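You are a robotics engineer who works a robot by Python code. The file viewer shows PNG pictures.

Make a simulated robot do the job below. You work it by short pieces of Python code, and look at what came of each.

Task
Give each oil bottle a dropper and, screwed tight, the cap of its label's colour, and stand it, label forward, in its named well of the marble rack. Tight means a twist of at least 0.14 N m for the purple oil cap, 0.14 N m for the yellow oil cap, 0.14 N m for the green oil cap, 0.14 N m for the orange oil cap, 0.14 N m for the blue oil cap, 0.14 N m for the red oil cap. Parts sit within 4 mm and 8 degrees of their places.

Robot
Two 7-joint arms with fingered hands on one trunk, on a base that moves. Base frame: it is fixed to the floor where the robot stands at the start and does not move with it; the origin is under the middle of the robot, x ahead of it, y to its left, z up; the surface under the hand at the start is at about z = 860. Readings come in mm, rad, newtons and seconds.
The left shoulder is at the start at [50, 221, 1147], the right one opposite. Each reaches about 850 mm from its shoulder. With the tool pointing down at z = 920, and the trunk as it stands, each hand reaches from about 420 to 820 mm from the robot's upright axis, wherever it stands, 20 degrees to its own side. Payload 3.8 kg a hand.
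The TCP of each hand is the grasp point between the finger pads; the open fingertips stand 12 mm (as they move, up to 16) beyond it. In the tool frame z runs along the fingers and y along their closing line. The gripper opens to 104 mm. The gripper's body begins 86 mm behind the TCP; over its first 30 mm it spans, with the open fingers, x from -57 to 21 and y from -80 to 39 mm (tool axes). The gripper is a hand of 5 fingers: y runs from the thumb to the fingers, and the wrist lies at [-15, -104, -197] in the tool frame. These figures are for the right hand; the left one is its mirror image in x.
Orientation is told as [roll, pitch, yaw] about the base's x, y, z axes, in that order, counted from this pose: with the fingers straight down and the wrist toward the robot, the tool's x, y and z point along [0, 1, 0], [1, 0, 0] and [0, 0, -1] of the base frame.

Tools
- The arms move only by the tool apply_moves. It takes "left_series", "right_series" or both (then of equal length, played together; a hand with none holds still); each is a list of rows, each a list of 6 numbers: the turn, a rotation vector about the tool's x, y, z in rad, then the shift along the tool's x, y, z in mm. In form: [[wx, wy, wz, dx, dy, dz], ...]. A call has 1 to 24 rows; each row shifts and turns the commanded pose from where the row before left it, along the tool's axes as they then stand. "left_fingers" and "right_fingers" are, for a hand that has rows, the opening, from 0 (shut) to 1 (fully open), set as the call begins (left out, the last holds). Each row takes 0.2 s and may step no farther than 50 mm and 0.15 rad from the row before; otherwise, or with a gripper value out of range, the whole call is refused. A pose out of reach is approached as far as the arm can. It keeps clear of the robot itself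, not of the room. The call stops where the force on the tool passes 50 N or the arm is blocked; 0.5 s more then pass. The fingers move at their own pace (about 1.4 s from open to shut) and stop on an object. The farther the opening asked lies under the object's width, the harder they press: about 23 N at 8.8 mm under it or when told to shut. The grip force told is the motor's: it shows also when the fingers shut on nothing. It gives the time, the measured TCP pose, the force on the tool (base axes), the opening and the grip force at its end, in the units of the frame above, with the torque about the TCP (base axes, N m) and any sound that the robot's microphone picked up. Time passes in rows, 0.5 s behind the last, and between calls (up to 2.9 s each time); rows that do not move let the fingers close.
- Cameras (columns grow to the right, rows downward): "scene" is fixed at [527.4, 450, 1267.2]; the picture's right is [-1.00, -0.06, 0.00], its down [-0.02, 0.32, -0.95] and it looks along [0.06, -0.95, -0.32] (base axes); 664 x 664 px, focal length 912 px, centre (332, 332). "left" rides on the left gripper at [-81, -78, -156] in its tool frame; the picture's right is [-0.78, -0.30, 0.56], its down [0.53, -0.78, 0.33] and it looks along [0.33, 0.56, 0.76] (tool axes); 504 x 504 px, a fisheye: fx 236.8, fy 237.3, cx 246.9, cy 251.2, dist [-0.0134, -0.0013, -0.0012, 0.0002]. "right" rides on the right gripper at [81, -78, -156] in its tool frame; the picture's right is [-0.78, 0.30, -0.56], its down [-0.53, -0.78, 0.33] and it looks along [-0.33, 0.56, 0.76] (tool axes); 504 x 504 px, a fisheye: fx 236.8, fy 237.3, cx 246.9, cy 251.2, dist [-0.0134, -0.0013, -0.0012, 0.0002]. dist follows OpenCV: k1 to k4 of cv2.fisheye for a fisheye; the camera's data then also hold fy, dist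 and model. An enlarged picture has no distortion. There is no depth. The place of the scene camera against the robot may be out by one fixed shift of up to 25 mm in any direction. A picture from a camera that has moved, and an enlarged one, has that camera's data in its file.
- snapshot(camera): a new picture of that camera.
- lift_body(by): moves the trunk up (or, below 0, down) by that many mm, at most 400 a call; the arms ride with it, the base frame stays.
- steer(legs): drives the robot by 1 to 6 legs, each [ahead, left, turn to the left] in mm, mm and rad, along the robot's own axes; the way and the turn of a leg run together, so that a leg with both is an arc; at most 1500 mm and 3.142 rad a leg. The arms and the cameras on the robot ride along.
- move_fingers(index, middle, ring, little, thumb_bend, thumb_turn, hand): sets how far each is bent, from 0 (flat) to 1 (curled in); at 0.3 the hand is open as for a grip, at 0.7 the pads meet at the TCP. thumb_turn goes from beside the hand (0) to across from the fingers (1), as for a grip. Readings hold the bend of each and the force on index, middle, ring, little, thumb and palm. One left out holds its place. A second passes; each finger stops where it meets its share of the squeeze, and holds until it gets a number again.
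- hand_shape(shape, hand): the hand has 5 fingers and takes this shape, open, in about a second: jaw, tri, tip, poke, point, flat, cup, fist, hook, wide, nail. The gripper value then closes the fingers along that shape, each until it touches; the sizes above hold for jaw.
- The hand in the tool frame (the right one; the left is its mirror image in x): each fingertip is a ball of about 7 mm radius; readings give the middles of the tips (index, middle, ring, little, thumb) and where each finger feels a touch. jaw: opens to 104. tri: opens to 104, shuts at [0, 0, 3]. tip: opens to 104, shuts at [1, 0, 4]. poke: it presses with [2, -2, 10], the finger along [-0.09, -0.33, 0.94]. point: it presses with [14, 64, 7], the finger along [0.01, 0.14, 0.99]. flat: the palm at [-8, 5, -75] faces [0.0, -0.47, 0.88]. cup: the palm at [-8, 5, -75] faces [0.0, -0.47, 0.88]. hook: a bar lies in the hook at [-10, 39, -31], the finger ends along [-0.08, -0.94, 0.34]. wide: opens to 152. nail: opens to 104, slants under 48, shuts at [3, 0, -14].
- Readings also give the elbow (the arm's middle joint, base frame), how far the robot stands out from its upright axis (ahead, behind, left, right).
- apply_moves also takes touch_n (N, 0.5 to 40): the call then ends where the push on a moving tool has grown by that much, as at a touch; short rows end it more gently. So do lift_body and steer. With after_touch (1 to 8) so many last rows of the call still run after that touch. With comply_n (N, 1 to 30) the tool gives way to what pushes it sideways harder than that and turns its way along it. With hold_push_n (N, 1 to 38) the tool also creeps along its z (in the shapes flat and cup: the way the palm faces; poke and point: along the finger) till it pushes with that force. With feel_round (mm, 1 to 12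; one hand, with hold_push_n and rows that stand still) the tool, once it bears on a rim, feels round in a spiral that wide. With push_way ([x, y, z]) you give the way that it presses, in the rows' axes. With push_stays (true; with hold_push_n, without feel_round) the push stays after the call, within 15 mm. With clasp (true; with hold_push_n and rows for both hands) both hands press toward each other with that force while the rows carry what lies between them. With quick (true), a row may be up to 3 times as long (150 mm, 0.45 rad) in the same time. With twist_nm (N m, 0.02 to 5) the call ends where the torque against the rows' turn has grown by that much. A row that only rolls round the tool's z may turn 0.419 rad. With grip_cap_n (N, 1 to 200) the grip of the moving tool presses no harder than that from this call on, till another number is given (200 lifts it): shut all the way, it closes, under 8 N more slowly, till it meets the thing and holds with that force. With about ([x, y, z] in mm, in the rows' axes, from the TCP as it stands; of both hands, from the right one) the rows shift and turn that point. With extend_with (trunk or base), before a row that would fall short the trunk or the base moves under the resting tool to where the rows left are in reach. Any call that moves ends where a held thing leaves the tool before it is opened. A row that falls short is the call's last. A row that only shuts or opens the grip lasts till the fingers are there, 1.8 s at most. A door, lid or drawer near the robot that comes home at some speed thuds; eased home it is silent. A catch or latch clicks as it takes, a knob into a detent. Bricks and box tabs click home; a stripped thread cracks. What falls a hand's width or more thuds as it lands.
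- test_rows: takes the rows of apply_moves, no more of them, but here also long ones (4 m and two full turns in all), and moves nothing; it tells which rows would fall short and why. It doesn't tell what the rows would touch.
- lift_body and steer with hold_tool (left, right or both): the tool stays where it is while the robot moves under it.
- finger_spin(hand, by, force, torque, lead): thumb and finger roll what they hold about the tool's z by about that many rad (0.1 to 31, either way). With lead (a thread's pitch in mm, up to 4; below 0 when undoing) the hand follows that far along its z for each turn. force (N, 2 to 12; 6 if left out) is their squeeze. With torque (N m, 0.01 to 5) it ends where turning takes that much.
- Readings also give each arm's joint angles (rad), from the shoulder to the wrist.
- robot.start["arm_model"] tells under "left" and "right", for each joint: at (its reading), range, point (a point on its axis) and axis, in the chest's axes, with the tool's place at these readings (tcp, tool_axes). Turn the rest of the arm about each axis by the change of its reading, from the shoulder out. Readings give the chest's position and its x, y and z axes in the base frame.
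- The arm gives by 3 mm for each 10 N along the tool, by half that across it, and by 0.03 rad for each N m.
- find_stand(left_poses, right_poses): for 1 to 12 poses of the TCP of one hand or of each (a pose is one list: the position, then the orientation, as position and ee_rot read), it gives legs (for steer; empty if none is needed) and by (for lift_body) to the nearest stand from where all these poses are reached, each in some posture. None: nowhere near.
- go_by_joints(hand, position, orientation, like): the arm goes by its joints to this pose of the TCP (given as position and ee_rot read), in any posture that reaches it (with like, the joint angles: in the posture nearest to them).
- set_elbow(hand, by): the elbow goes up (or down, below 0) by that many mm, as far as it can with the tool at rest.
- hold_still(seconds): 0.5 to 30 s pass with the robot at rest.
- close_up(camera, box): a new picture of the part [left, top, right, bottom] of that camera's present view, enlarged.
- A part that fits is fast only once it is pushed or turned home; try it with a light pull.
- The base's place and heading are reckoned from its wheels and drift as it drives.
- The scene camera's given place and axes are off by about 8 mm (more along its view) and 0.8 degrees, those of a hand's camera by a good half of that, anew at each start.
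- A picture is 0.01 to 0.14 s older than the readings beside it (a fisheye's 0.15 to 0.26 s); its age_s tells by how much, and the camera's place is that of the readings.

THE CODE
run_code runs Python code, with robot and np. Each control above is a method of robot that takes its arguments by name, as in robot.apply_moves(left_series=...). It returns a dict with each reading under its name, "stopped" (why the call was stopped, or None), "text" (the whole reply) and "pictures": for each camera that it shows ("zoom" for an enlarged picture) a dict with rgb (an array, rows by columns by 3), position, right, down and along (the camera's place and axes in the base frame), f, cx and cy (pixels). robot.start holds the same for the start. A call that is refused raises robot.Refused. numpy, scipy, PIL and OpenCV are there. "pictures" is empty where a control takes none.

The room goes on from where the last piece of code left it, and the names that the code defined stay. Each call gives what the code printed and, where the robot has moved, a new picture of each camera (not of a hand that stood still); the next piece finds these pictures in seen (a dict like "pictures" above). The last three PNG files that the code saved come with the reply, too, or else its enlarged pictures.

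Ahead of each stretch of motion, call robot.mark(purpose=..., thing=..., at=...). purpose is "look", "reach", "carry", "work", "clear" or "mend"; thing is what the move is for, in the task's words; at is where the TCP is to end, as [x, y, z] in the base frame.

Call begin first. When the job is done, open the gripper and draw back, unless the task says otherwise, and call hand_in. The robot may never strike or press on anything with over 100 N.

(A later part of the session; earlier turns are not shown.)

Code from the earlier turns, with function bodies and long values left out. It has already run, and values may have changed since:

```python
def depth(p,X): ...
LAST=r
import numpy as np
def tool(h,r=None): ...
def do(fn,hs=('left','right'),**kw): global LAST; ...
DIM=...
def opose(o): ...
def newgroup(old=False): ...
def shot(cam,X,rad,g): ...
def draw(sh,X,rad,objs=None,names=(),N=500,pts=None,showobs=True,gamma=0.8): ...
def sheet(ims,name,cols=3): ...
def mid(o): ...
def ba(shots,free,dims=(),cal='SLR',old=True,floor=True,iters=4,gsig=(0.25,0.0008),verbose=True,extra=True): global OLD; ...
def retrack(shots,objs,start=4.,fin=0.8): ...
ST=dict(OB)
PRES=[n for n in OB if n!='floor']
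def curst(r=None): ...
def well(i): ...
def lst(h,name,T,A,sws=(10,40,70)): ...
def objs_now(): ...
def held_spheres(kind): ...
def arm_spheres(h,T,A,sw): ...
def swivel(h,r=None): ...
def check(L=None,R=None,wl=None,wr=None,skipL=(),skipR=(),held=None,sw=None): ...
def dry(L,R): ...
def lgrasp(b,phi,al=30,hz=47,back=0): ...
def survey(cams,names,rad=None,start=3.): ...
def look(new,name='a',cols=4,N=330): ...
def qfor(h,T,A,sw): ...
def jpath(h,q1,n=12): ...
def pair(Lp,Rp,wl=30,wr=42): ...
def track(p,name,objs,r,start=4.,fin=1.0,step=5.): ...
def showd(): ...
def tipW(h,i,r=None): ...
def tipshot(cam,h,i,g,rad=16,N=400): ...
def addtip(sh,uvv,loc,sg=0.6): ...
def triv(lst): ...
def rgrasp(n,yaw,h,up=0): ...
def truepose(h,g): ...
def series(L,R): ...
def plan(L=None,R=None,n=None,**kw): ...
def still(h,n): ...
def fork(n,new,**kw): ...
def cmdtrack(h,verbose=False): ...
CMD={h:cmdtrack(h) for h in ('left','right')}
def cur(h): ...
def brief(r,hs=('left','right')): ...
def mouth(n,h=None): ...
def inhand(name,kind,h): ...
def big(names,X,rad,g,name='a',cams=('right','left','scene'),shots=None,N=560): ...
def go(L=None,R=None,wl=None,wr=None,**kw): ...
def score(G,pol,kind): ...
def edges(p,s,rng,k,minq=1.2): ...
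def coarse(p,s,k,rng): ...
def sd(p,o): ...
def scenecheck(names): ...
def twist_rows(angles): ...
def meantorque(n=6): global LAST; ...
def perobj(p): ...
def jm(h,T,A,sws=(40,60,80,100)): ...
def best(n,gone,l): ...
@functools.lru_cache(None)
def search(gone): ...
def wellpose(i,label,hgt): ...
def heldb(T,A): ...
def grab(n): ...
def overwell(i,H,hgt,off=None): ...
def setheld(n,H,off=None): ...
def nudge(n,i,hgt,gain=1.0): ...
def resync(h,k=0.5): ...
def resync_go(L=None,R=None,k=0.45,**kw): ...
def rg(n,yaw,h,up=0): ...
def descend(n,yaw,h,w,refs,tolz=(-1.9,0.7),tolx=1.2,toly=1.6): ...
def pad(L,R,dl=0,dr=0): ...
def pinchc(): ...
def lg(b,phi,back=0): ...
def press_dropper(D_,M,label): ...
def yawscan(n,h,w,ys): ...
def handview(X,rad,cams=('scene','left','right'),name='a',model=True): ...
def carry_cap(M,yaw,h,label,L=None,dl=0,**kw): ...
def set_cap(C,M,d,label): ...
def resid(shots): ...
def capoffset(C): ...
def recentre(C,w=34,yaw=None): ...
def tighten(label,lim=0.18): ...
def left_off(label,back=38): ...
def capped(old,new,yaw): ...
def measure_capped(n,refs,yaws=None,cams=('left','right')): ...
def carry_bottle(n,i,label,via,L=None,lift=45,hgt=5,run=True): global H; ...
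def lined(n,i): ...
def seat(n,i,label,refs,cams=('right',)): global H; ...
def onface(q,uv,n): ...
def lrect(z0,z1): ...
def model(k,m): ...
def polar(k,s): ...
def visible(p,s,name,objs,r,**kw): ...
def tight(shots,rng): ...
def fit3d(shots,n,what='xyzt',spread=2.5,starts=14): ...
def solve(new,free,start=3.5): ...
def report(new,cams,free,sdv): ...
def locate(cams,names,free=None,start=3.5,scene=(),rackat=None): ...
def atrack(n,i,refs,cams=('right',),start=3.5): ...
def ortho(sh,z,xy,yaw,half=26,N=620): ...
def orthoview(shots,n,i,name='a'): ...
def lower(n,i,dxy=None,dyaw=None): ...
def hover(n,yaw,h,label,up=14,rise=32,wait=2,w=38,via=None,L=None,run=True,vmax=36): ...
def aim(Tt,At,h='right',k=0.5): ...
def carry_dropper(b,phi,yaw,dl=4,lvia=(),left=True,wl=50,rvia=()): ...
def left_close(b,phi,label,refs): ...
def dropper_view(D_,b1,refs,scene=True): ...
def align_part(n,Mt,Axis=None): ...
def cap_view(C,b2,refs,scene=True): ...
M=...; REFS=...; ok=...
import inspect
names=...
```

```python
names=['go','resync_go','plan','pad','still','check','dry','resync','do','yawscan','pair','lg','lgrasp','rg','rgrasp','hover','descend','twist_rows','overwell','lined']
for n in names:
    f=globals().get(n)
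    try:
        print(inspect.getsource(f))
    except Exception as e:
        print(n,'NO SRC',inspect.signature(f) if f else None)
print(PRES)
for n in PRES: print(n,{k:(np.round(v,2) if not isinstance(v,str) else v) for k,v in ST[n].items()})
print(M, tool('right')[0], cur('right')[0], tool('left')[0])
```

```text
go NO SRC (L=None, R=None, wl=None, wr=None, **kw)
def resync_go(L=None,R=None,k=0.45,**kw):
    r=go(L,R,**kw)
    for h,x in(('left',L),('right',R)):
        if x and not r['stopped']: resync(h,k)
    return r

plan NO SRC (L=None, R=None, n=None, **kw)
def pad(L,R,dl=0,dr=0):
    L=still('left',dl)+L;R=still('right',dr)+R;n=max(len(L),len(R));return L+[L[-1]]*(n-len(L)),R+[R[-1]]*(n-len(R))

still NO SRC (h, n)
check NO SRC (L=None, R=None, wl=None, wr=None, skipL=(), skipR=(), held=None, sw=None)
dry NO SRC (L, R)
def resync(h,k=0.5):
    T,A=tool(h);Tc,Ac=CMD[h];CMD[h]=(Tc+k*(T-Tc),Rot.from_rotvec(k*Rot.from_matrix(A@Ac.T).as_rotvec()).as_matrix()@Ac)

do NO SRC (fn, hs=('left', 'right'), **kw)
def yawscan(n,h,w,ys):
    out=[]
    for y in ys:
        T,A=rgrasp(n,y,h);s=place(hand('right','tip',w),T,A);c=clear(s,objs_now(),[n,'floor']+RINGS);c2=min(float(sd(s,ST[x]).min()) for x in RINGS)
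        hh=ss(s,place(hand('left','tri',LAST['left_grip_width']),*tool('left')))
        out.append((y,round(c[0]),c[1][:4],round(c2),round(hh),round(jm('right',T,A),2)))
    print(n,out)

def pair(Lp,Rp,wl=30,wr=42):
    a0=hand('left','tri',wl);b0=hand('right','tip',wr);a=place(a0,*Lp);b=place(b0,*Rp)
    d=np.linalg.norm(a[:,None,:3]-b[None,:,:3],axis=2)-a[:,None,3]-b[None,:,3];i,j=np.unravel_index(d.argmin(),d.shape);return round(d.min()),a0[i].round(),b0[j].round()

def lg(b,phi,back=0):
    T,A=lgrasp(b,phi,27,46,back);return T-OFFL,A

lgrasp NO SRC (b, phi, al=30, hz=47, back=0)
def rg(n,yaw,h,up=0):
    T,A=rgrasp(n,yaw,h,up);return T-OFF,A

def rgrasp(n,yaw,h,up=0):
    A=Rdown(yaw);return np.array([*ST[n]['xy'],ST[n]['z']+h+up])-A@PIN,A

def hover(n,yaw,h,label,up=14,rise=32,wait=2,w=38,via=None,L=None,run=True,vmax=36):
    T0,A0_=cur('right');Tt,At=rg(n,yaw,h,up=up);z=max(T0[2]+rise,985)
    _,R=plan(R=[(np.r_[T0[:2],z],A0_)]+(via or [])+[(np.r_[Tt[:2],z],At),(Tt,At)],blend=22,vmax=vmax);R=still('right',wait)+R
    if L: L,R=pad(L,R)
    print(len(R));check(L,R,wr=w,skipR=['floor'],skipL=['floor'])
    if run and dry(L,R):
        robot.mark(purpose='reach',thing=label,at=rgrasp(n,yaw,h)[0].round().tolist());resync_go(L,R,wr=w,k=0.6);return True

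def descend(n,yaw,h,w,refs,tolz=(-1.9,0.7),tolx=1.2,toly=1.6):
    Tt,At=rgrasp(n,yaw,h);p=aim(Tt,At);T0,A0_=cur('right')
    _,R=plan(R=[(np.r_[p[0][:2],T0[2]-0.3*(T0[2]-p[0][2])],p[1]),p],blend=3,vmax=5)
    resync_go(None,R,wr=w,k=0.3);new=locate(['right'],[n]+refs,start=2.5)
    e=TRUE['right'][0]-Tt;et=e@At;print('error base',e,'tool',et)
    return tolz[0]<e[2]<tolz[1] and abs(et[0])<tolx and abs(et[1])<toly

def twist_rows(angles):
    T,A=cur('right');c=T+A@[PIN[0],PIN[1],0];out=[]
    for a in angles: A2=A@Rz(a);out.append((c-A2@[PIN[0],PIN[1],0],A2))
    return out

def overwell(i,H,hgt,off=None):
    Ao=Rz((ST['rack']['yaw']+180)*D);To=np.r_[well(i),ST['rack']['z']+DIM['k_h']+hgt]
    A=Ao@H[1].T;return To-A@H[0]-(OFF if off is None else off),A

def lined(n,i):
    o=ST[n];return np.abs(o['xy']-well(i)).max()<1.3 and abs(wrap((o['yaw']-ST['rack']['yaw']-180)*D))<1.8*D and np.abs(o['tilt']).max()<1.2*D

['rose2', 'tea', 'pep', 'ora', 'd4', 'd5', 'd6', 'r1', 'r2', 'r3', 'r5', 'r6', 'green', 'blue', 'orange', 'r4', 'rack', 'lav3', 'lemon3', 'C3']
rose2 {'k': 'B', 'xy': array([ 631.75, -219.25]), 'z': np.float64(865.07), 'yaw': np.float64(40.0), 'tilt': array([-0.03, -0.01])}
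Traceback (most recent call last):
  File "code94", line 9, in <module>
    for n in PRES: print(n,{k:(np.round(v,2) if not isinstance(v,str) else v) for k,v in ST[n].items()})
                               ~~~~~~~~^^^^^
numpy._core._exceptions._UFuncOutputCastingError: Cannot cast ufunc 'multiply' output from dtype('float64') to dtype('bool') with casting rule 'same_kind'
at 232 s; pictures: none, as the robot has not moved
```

```python
for n in PRES: print(n,ST[n])
print(M)
d=set_cap('C3',M,np.array([-1.2,0.5]),'red')
```

```text
rose2 {'k': 'B', 'xy': array([ 631.75, -219.25]), 'z': np.float64(865.0706653799709), 'yaw': np.float64(40.00183738700082), 'tilt': array([-0.03, -0.01])}
tea {'k': 'b', 'xy': array([ 661.47, -317.9 ]), 'z': np.float64(865.0706653799709), 'yaw': np.float64(73.01385100795098), 'onfloor': True}
pep {'k': 'b', 'xy': array([ 654.54, -364.53]), 'z': np.float64(865.0706653799709), 'yaw': np.float64(140.53268799127682), 'onfloor': True}
ora {'k': 'b', 'xy': array([ 608.7 , -414.56]), 'z': np.float64(865.0706653799709), 'yaw': np.float64(39.21176700576086), 'onfloor': True}
d4 {'k': 'd', 'xy': array([ 571.14, -125.44]), 'z': np.float64(865.0706653799709), 'onfloor': True}
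d5 {'k': 'd', 'xy': array([ 723.84, -283.2 ]), 'z': np.float64(865.0706653799709), 'onfloor': True}
d6 {'k': 'd', 'xy': array([ 607.79, -338.85]), 'z': np.float64(865.0706653799709), 'onfloor': True}
r1 {'k': 'r', 'xy': array([ 602.  , -107.97]), 'z': np.float64(865.0706653799709), 'onfloor': True}
r2 {'k': 'r', 'xy': array([ 585.41, -164.06]), 'z': np.float64(865.0706653799709), 'onfloor': True}
r3 {'k': 'r', 'xy': array([ 569.26, -220.37]), 'z': np.float64(865.0706653799709), 'onfloor': True}
r5 {'k': 'r', 'xy': array([ 535.38, -333.42]), 'z': np.float64(865.0706653799709), 'onfloor': True}
r6 {'k': 'r', 'xy': array([ 518.86, -389.68]), 'z': np.float64(865.0706653799709), 'onfloor': True}
green {'k': 'c', 'xy': array([ 604.2 , -277.58]), 'z': np.float64(865.0706653799709), 'onfloor': True}
blue {'k': 'c', 'xy': array([ 540.85, -240.58]), 'z': np.float64(865.0706653799709), 'onfloor': True}
orange {'k': 'c', 'xy': array([ 673.1 , -446.72]), 'z': np.float64(865.0706653799709), 'onfloor': True}
r4 {'k': 'r', 'xy': array([ 552.32, -276.9 ]), 'z': np.float64(865.0706653799709), 'onfloor': True}
rack {'k': 'k', 'xy': array([ 806.15, -505.15]), 'z': np.float64(860.0638827134471), 'yaw': np.float64(-4.968362553828759)}
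lav3 {'k': 'E', 'xy': array([ 819.47, -361.29]), 'z': np.float64(870.1170994486936), 'yaw': np.float64(176.56239123048869), 'tilt': array([0., 0.]), 'drop': True}
lemon3 {'k': 'E', 'xy': array([ 812.79, -418.42]), 'z': np.float64(870.4722425586409), 'tilt': array([-0.01,  0.  ]), 'yaw': np.float64(175.06458034814585)}
C3 {'k': 'c', 'xy': array([ 632.48, -217.55]), 'z': np.float64(970.1105608280631), 'tilt': array([-0.01,  0.  ])}
[ 631.25 -217.    950.21]
t 233.5 stopped: stopped in row 7 (right hand): the force on the tool changed by as much as was asked; the commanded pose now lies on the row's line, as far along as the tool got
  right [629.9, -216.7, 975.6] rpy [-0.2  0.3 94.9] F [-0.9, 0.3, 2.6] M [-0.01, 0.02, -0.01] w 23.0 grip 10.4 [9.9, 0.1, 0.0, 0.0, 10.1, 0.0]
     q [1.365, 0.574, -1.011, 1.546, 1.744, -1.492, -0.841] elbow [406.2, -510.1, 1068.8] tips [[0.5, 18.8, 4.5], [-0.2, -18.9, 2.1]]
  > left_touch: [[-7.6, 16.5, 3.7], [7.9, 15.9, 3.3], -, -, [0.2, -15.9, 3.0]]
  > right_touch: [[0.2, 13.5, 4.6], -, -, -, [0.2, -14.3, 3.8]]
  > stopped in row 7 (right hand): the force on the tool changed by as much as was asked; the commanded pose now lies on the row's line, as far along as the tool got
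    right read-aim [-0.05  0.1  -0.21] aim [ 629.95 -216.8   975.81]
cap below mouth by -2.1978146987378295
at 233 s; pictures: scene, right
```

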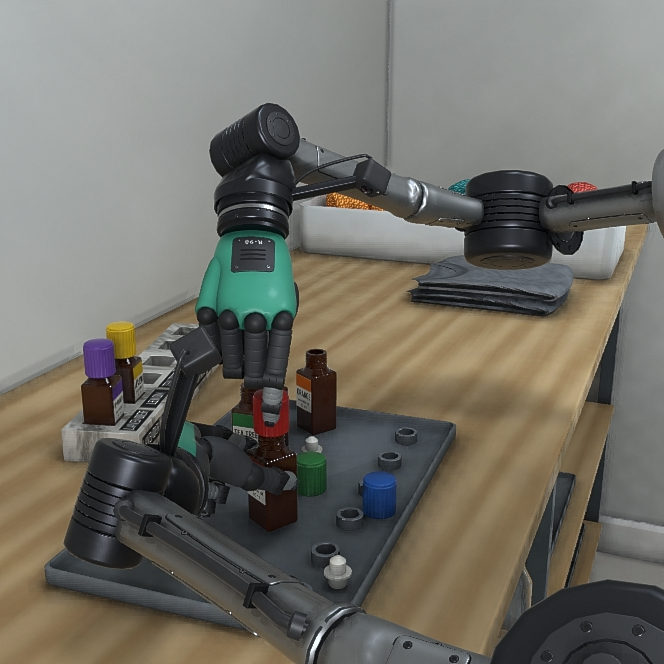

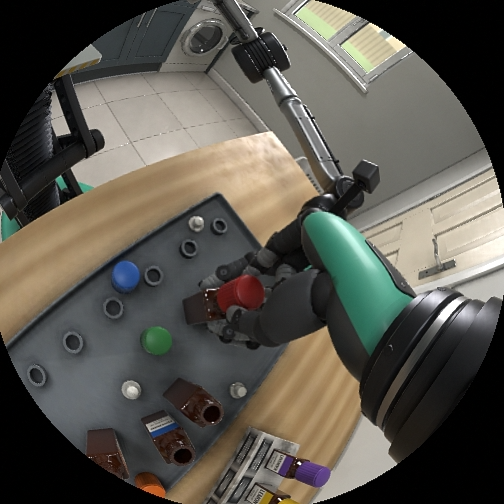

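```python
M=cap_view('C3','rose2',REFS);print(ST['rose2'],ST['C3'],DIM)
```

```text
left true [ 631.88 -218.17  912.61] minus read [ 1.18 -0.37  0.31] [-0.1  -0.31 -0.04]
right true [ 630.93 -217.25  974.43] minus read [ 1.03 -0.55 -1.17] [-0.1  -0.08  0.05]
[('L', 'C3', 103, 0.05), ('L', 'rose2', 93, 0.23), ('L', 'green', 32, 0.02), ('L', 'blue', 118, 0.09), ('L', 'tea', 188, 0.16), ('L', 'd4', 58, 0.08), ('R', 'C3', 131, 0.07), ('R', 'rose2', 69, 0.14), ('R', 'green', 99, 0.09), ('R', 'blue', 97, 0.08), ('R', 'tea', 138, 0.3), ('R', 'd4', 50, 0.07), ('R', 'd5', 44, 0.08), ('R', 'd6', 52, 0.04), ('S', 'C3', 137, 0.13), ('S', 'rose2', 142, 0.08)]
C3 [ 631.24 -217.3 ] z 950.56 yaw 0 tilt [-1.93 -0.08]
rose2 [ 631.31 -218.5 ] z 865.07 yaw 40.4 tilt [-0.31  0.66]
== cap-mouth [-1.06  0.75  0.32]
cap in tool [-0.29 -0.05  3.87]
{'k': 'B', 'xy': array([ 631.31, -218.5 ]), 'z': np.float64(865.0706653799709), 'yaw': np.float64(40.43028460020247), 'tilt': array([-0.01,  0.01])} {'k': 'c', 'xy': array([ 631.24, -217.3 ]), 'z': np.float64(950.5553383975293), 'tilt': array([-0.03, -0.  ])} {'d_rs': np.float64(7.004041380642828), 'd_rf': np.float64(10.382835170568827), 'd_rn': np.float64(6.295716410628414), 'd_h1': np.float64(9.92207359878035), 'd_h2': np.float64(11.55210483690285), 'd_h3': np.float64(20.468451972317666), 'd_h4': np.float64(24.637076077585306), 'c_r': np.float64(14.641159548782777), 'c_h': np.float64(31.269656566854163), 'b_a': np.float64(15.40301753889433), 'b_h': np.float64(64.54169862350773), 'b_rn': np.float64(11.03671262184137), 'b_H': np.float64(85.17327124228), 'b_ri': np.float64(7.790495071214439), 'r_ro': 11.35, 'r_ri': 7.85, 'r_h': 9.8, 'k_p': np.float64(57.86259121674545), 'k_w': np.float64(16.66670755698329), 'k_h': np.float64(33.18813163625807), 'k_f':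 np.float64(47.18717211285571), 'k_b': np.float64(31.862274232794768), 'k_e': np.float64(32.69306283095342), 'e_z': 72.4}
at 233 s; pictures: a.png
```

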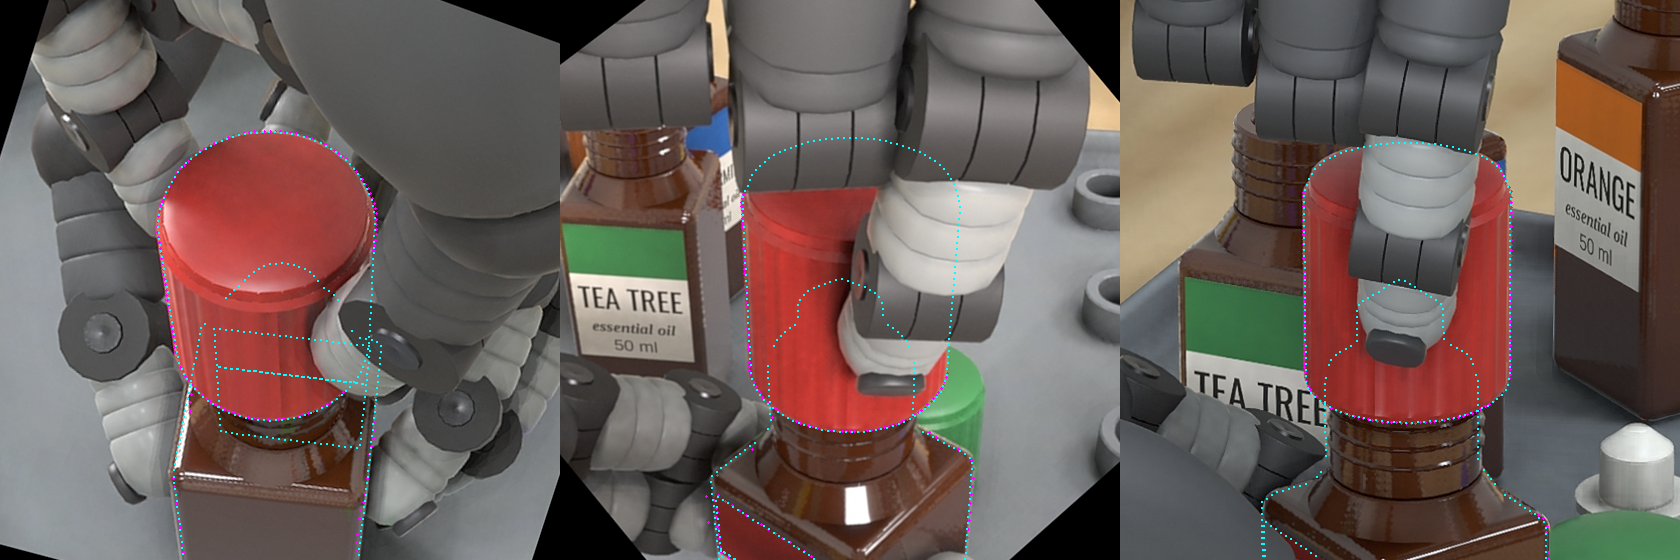

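```python
from PIL import Image
X=np.array([631.6,-217.6,946.]);g=newgroup();ims=[];shs={}
for c in ('scene','left','right'):
    sh=shot(c,X,24,g);shs[c]=sh
    print(sh.keys() if c=='scene' else '')
    im=draw(sh,X,24,N=640);ims.append(im);v=sh['v'];print(c,np.round(v['position']),np.round(v['right'],2),'px/mm',v['f']/depth(v,X))
sheet(ims,'a',3)
```

```text
dict_keys(['p', 'c', 'g', 'obs'])
scene [ 541.  473. 1259.] [-0.99 -0.13  0.  ] px/mm 13.333333333333337

left [ 655.  -84. 1057.] [-0.99  0.17  0.  ] px/mm 13.333333333333334

right [ 555. -303. 1135.] [ 0.74 -0.67  0.  ] px/mm 13.33333333333333
at 233 s; pictures: a.png
```

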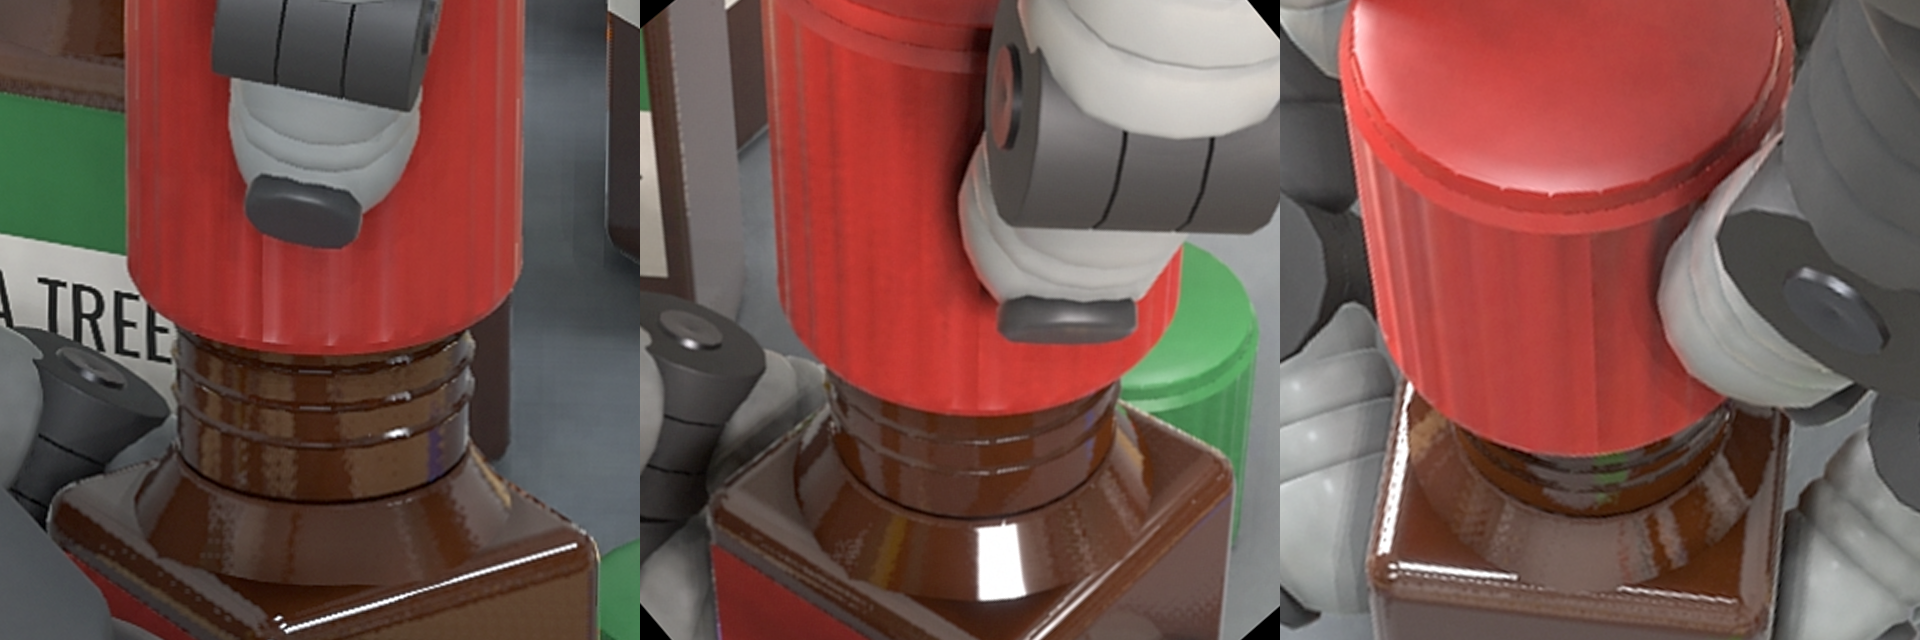

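```python
T0,A0_=cur('right');z0=tool('right')[0][2];dxy=np.array([0.3,-1.4,0])
R=[(T0+dxy*0.6+[0,0,0.9],A0_),(T0+dxy+[0,0,0.7],A0_)]+[(T0+dxy+[0,0,-z],A0_) for z in (0.5,2,4,6,8,10,11.5)]
robot.mark(purpose='work',thing='set the red oil cap on its bottle',at=(T0+dxy-[0,0,6]).round().tolist())
r=go(None,R,touch_n=3);dz=z0-tool('right')[0][2];print(dz);ST['C3']['z']-=dz;ST['C3']['xy']+=dxy[:2]
M=cap_view('C3','rose2',REFS)
```

```text
t 235.7 stopped: stopped in row 9 (right hand): the force on the tool changed by as much as was asked; the commanded pose now lies on the row's line, as far along as the tool got
  right [630.2, -218.1, 968.5] rpy [-0.2  0.2 94.9] F [0.1, 0.4, 1.5] M [0.02, 0.0, 0.01] w 22.7 grip 9.8 [10.1, 0.0, 0.1, 0.0, 9.5, 0.0]
     q [1.351, 0.579, -1.009, 1.548, 1.738, -1.487, -0.852] elbow [406.7, -511.8, 1066.0] tips [[0.5, 18.8, 4.5], [-0.2, -18.9, 2.1]]
  > left_touch: [[-8.1, 16.4, 5.0], [8.2, 16.1, 2.2], -, -, [-0.4, -15.9, 1.2]]
  > right_touch: [[0.0, 13.8, 3.7], -, -, -, [-1.2, -14.7, 3.1]]
  > stopped in row 9 (right hand): the force on the tool changed by as much as was asked; the commanded pose now lies on the row's line, as far along as the tool got
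    right read-aim [-0.05  0.1  -0.31] aim [ 630.25 -218.2   968.81]
7.100000000000023
left true [ 631.82 -218.26  912.62] minus read [ 1.12 -0.36  0.32] [-0.14 -0.34 -0.02]
right true [ 631.98 -218.61  967.97] minus read [ 1.78 -0.51 -0.53] [ 0.01 -0.04  0.04]
[('L', 'C3', 91, 0.04), ('L', 'rose2', 90, 0.22), ('L', 'green', 26, 0.02), ('L', 'blue', 118, 0.1), ('L', 'tea', 154, 0.17), ('L', 'd4', 58, 0.08), ('R', 'C3', 130, 0.08), ('R', 'rose2', 66, 0.11), ('R', 'green', 102, 0.1), ('R', 'blue', 100, 0.09), ('R', 'tea', 139, 0.23), ('R', 'd4', 53, 0.09), ('R', 'd5', 44, 0.07), ('R', 'd6', 53, 0.04), ('S', 'C3', 133, 0.13), ('S', 'rose2', 142, 0.07)]
C3 [ 631.4  -218.52] z 944.88 yaw 0 tilt [-0.47  0.24]
rose2 [ 631.23 -218.62] z 865.07 yaw 40.6 tilt [-0.34  0.59]
== cap-mouth [-0.71 -0.41 -5.36]
cap in tool [0.58 0.15 3.09]
at 236 s; pictures: scene, right, a.png
```

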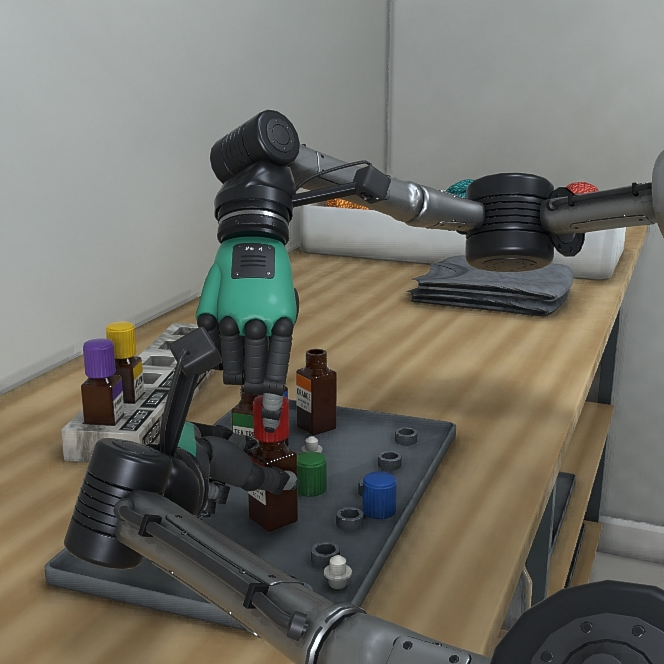

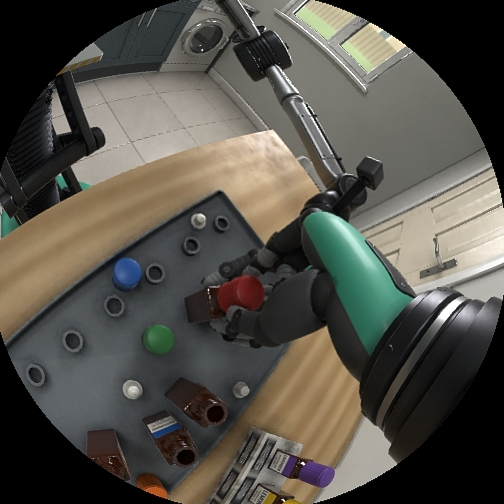

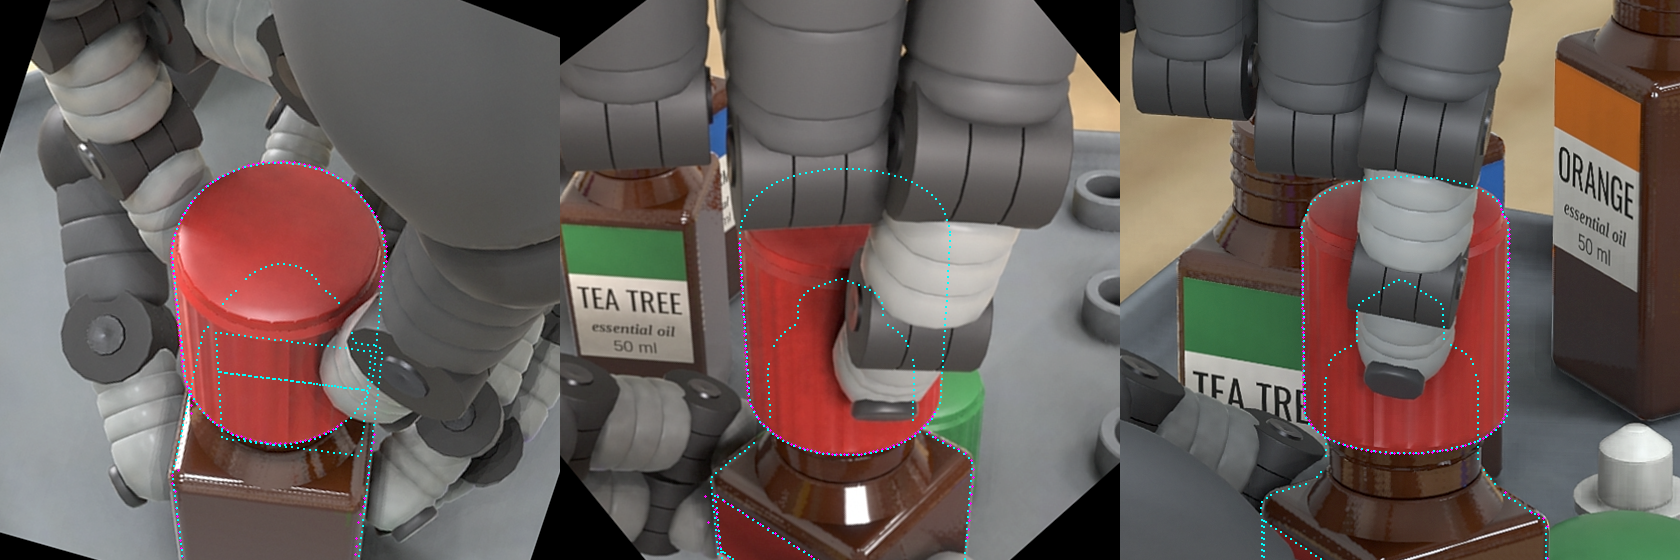

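```python
robot.mark(purpose='work',thing='screw the red oil cap tight',at=(cur('right')[0]-[0,0,7]).round().tolist())
r=do('finger_spin',hand='right',by=15,force=9,torque=0.09,lead=3.8);CMD['right']=tool('right')
ST['C3']['z']=937.7
M=cap_view('C3','rose2',REFS)
```

```text
t 267.8 stopped: the twist at the wrist rose to the torque asked for
  left [630.5, -218.1, 912.7] rpy [-63.    0.  -48.9] F [1.3, -1.3, 1.2] M [-0.09, 0.0, -0.03] w 29.1 grip 18.4 [7.4, 9.3, 0.0, 0.0, 16.7, 0.0]
     q [1.119, 0.511, -1.107, 1.309, 2.173, -1.005, -0.058] elbow [444.8, 185.0, 1005.2] tips [[-8.0, 20.8, 3.5], [9.1, 22.0, 4.1], [-0.2, -19.9, 1.8]]
  right [630.6, -219.0, 961.9] rpy [-0.1  0.2 94.9] F [0.4, 0.2, -0.6] M [0.04, 0.02, 0.0] w 31.2 grip 0.2 [0.0, 0.0, 0.0, 0.1, 0.0, 0.0]
     q [1.34, 0.581, -1.012, 1.548, 1.733, -1.48, -0.86] elbow [401.8, -511.0, 1066.4] tips [[0.1, 22.9, 4.4], [0.0, -23.8, 3.3]]
  > left_touch: [[-8.1, 16.4, 3.6], [9.2, 17.2, 3.5], -, -, [0.3, -15.2, 2.4]]
  > fingers rolled: 11.746
  > strokes: 16
left true [ 631.58 -218.49  912.63] minus read [ 1.08 -0.39 -0.07] [-0.02 -0.18 -0.06]
right true [ 631.38 -218.11  960.71] minus read [ 0.78  0.89 -1.19] [-0.01  0.1   0.11]
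[('L', 'C3', 72, 0.04), ('L', 'rose2', 85, 0.18), ('L', 'green', 14, 0.04), ('L', 'blue', 118, 0.09), ('L', 'tea', 79, 0.1), ('L', 'd4', 58, 0.1), ('R', 'C3', 132, 0.07), ('R', 'rose2', 42, 0.05), ('R', 'green', 105, 0.1), ('R', 'blue', 104, 0.11), ('R', 'tea', 141, 0.22), ('R', 'd4', 53, 0.09), ('R', 'd5', 49, 0.07), ('R', 'd6', 55, 0.04), ('S', 'C3', 133, 0.08), ('S', 'rose2', 142, 0.13)]
C3 [ 632.55 -219.55] z 937.57 yaw 0 tilt [0.34 0.79]
rose2 [ 631.88 -219.51] z 865.07 yaw 38.0 tilt [-0.32  0.91]
== cap-mouth [ -0.67  -0.52 -12.67]
cap in tool [-1.04 -1.52  3.14]
at 268 s; pictures: scene, right, a.png
```

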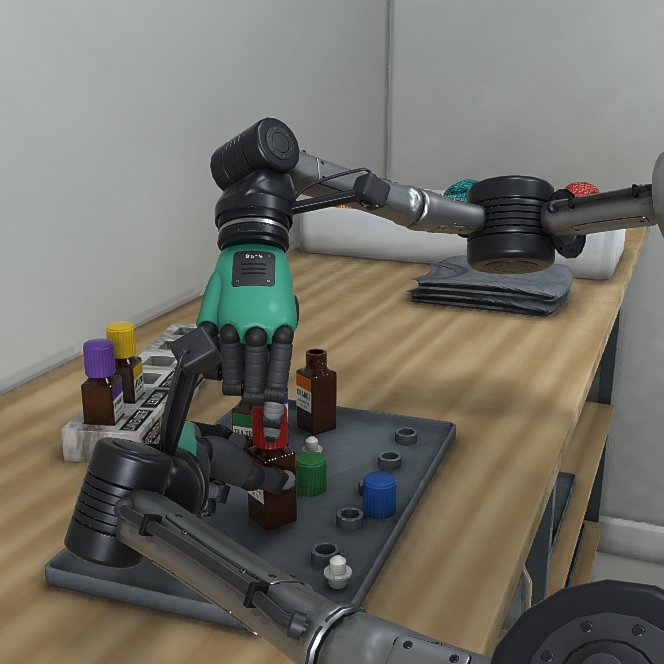

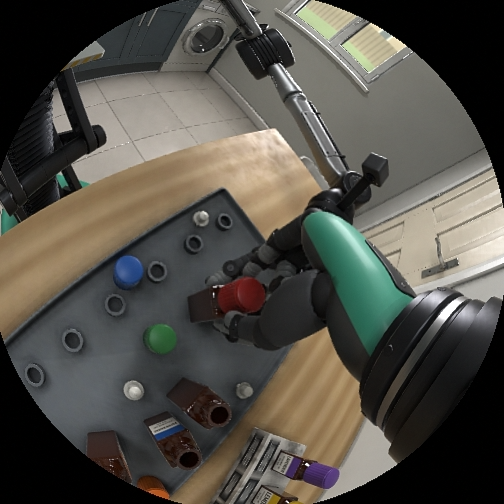

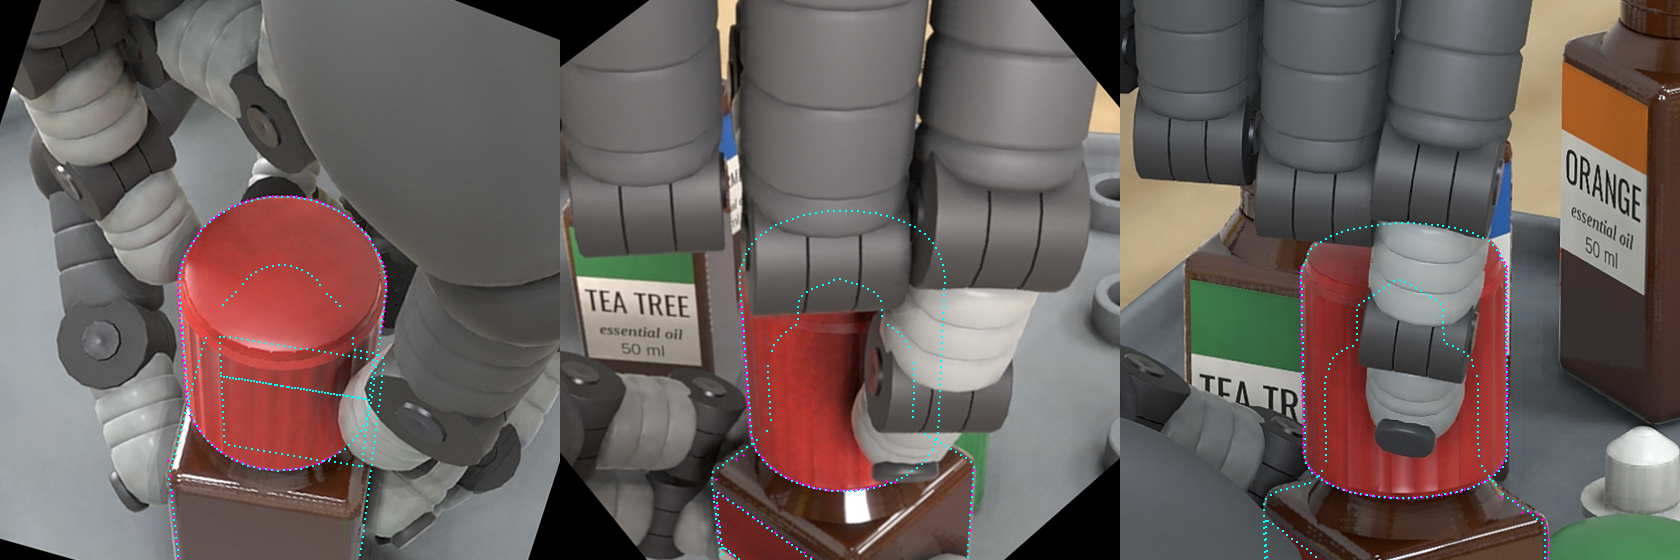

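```python
r=tighten('red',lim=0.14);meantorque(3)
```

```text
t 269.1 stopped: None
  right [630.5, -218.7, 961.5] rpy [-0.1  0.1 95. ] F [-0.2, -0.5, 0.6] M [0.05, 0.0, 0.04] w 21.4 grip 22.9 [22.1, 0.1, 0.0, 0.0, 21.4, 0.0]
     q [1.339, 0.583, -1.011, 1.548, 1.735, -1.48, -0.86] elbow [401.4, -512.7, 1065.0] tips [[0.2, 18.1, 2.9], [-1.3, -18.1, 3.1]]
  > left_mean force: [-0.04, -0.48, 0.56]
  > left_touch: [[-7.8, 16.0, 2.5], [9.3, 16.2, 3.1], -, -, [0.0, -16.0, 2.9]]
  > right_mean force: [0.02, 0.22, -0.03]
  > right_touch: [[0.1, 15.5, 4.1], -, -, -, [0.3, -14.0, 3.3]]
    right read-aim [-0.1  0.3 -0.4] aim [ 630.6 -219.   961.9]
t 271.7 stopped: stopped in row 7 (right hand): the torque grew by the amount asked; the commanded pose is now the measured one
  right [629.0, -219.4, 961.5] rpy [-0.1 -0.2 81.2] F [-0.8, 0.1, 0.6] M [0.02, 0.0, 0.12] w 21.0 grip 23.5 [22.3, 0.0, 0.0, 0.1, 22.4, 0.0]
     q [1.306, 0.653, -1.004, 1.677, 1.634, -1.36, -0.599] elbow [389.2, -528.7, 1062.6] tips [[1.1, 19.0, 3.9], [-2.5, -18.7, 3.9]]
  > left_touch: [[-8.4, 16.4, 3.7], [9.2, 17.5, 4.8], -, -, [-0.5, -14.5, 1.6]]
  > right_touch: [[0.5, 14.2, 4.3], -, -, -, [-0.9, -13.5, 2.8]]
  > stopped in row 7 (right hand): the torque grew by the amount asked; the commanded pose is now the measured one
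    right read-aim [-1.44 -0.5  -0.4 ] aim [ 630.44 -218.9   961.9 ]
turned 13.808282862652831 left [0.01, -0.01, -0.18] [0.4, 0.0, -0.2] [7.4, 9.4, 0.0, 0.0, 17.1, 0.0]
right [0.13 0.15 0.11] mean M [0.01 0.01 0.13] F [ 0.7  -0.67  0.8 ]
left [-0.15 -0.09 -0.16] mean M [-0.03 -0.02 -0.13] F [-0.27 -0.6   0.43]
at 273 s; pictures: scene, right
```

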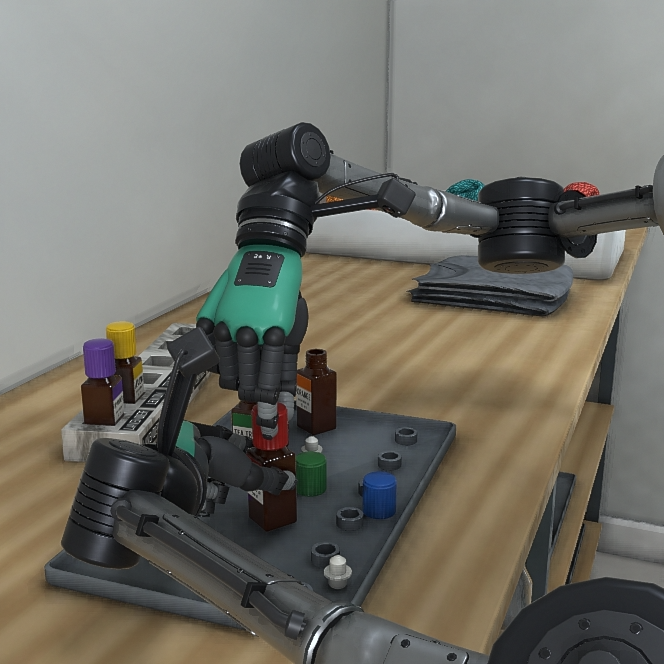

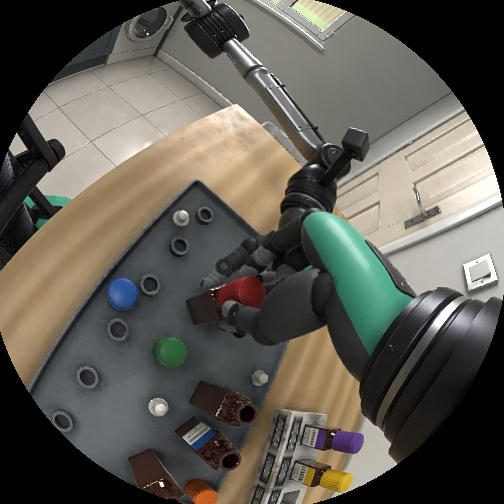

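```python
r=go(None,twist_rows(np.arange(1,5)*0.033)+twist_rows([0.132]),twist_nm=0.15)
if r['stopped']: CMD['right']=tool('right')
meantorque(3)
```

```text
t 274.5 stopped: None
  right [629.2, -217.4, 962.1] rpy [ 0.   0.  73.6] F [-2.6, 0.4, 1.2] M [0.03, 0.02, 0.21] w 20.7 grip 23.0 [22.3, 0.0, 0.0, 0.0, 20.4, 0.0]
     q [1.299, 0.681, -1.007, 1.738, 1.564, -1.312, -0.44] elbow [382.1, -535.9, 1063.8] tips [[1.2, 16.7, 4.2], [2.9, -16.8, 2.0]]
  > left_touch: [[-8.0, 16.4, 3.9], [9.4, 16.9, 3.0], -, -, [-0.6, -15.5, 2.4]]
  > right_touch: [[0.3, 13.8, 3.9], -, -, -, [1.6, -12.2, 2.9]]
    right read-aim [0.28 1.93 0.6 ] aim [ 628.92 -219.33  961.5 ]
right [0.13 0.14 0.14] mean M [0.05 0.02 0.14] F [-2.5   0.23  1.5 ]
left [-0.13 -0.09 -0.11] mean M [-0.04  0.04 -0.11] F [ 3.43 -0.6   0.27]
at 276 s; pictures: scene, right
```

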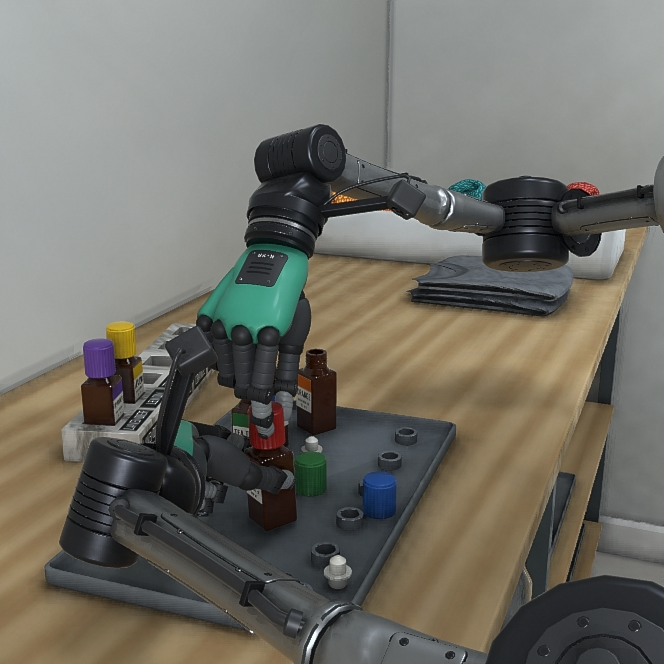

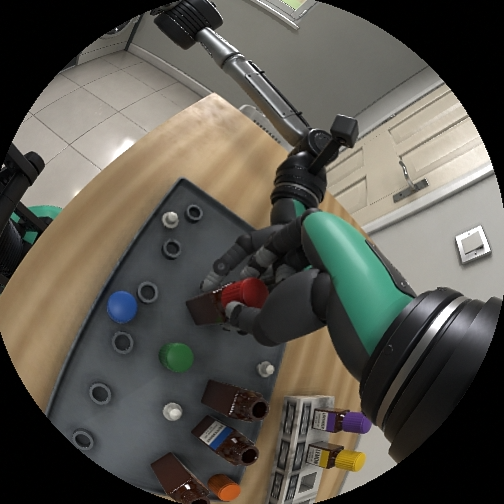

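```python
M=cap_view('C3','rose2',REFS)
X=np.array([631.6,-218.6,950.]);g=newgroup();ims=[]
for c in ('scene','left','right'):
    sh=shot(c,X,34,g);ims.append(draw(sh,X,34,N=640))
sheet(ims,'b',3);print(LAST['text'])
```

```text
left true [ 634.01 -218.01  910.6 ] minus read [ 1.11 -0.31 -1.7 ] [ 0.04 -0.13  0.02]
right true [ 630.72 -218.1   961.59] minus read [ 1.62 -0.6  -0.61] [-0.06 -0.03  0.12]
[('L', 'C3', 87, 0.05), ('L', 'rose2', 92, 0.21), ('L', 'green', 43, 0.06), ('L', 'blue', 117, 0.09), ('L', 'tea', 85, 0.22), ('L', 'd4', 57, 0.08), ('R', 'C3', 90, 0.07), ('R', 'rose2', 65, 0.25), ('R', 'green', 102, 0.11), ('R', 'blue', 96, 0.13), ('R', 'tea', 158, 0.19), ('R', 'd4', 52, 0.12), ('R', 'd5', 48, 0.12), ('R', 'd6', 34, 0.05), ('S', 'C3', 130, 0.14), ('S', 'rose2', 138, 0.14)]
C3 [ 634.7  -218.48] z 938.25 yaw 0 tilt [0.16 2.58]
rose2 [ 631.78 -220.09] z 865.07 yaw 36.5 tilt [-1.78  2.34]
== cap-mouth [ -0.56  -1.03 -11.88]
cap in tool [-3.92  0.76  3.35]
t: 276.1
left_position: [632.9, -217.7, 912.3]
left_ee_rot: [-1.1, 0.0, -0.861]
left_force: [3.3, -0.1, 1.1]
left_mean force: [3.92, -1.19, 0.97]
left_wrist_torque: [-0.05, 0.07, -0.11]
left_grip_width: 28.3
left_finger_force: 18.4
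left_shape: tri
left_bend: [0.59, 0.59, 1.0, 1.0, 0.58, 1.0]
left_finger forces: [9.1, 9.6, 0.0, 0.1, 16.1, 0.0]
left_fingertips: [[-8.7, 21.0, 4.5], [8.9, 21.4, 3.6], [25.6, -4.0, -66.3], [37.2, -5.3, -71.8], [0.0, -20.5, 1.1]]
left_touch: [[-7.5, 16.6, 4.1], [9.0, 16.9, 3.7], -, -, [0.0, -14.8, 2.2]]
left_joint angles: [1.122, 0.504, -1.105, 1.292, 2.178, -1.019, -0.065]
left_elbow: [446.5, 186.0, 1005.8]
right_position: [629.1, -217.5, 962.2]
right_ee_rot: [-0.002, 0.001, 1.285]
right_force: [-2.2, 0.5, 1.3]
right_mean force: [-2.99, 0.8, 0.97]
right_wrist_torque: [0.08, 0.0, 0.14]
right_grip_width: 20.7
right_finger_force: 23.1
right_shape: tip
right_bend: [0.62, 1.0, 1.0, 1.0, 0.62, 1.0]
right_finger forces: [22.0, 0.0, 0.0, 0.0, 20.9, 0.0]
right_fingertips: [[1.2, 16.7, 4.2], [-9.3, -2.0, -58.4], [-24.4, -3.7, -65.7], [-37.0, -4.9, -71.3], [2.5, -16.5, 1.5]]
right_touch: [[0.1, 13.9, 4.3], -, -, -, [0.7, -12.3, 2.3]]
right_joint angles: [1.299, 0.681, -1.007, 1.74, 1.564, -1.311, -0.438]
right_elbow: [382.1, -535.9, 1063.8]
trunk travel left (down, up): [-223.0, 233.0]
robot x, y, heading: [135.7, -126.4, -0.081]
stands out: [602.0, 377.0, 418.0, 464.0]
chest position: [149.1, -129.4, 1151.1]
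chest axes: [[0.9862, -0.0833, -0.1428], [0.0842, 0.9964, 0.0], [0.1423, -0.012, 0.9898]]
at 276 s; pictures: a.png, b.png
```

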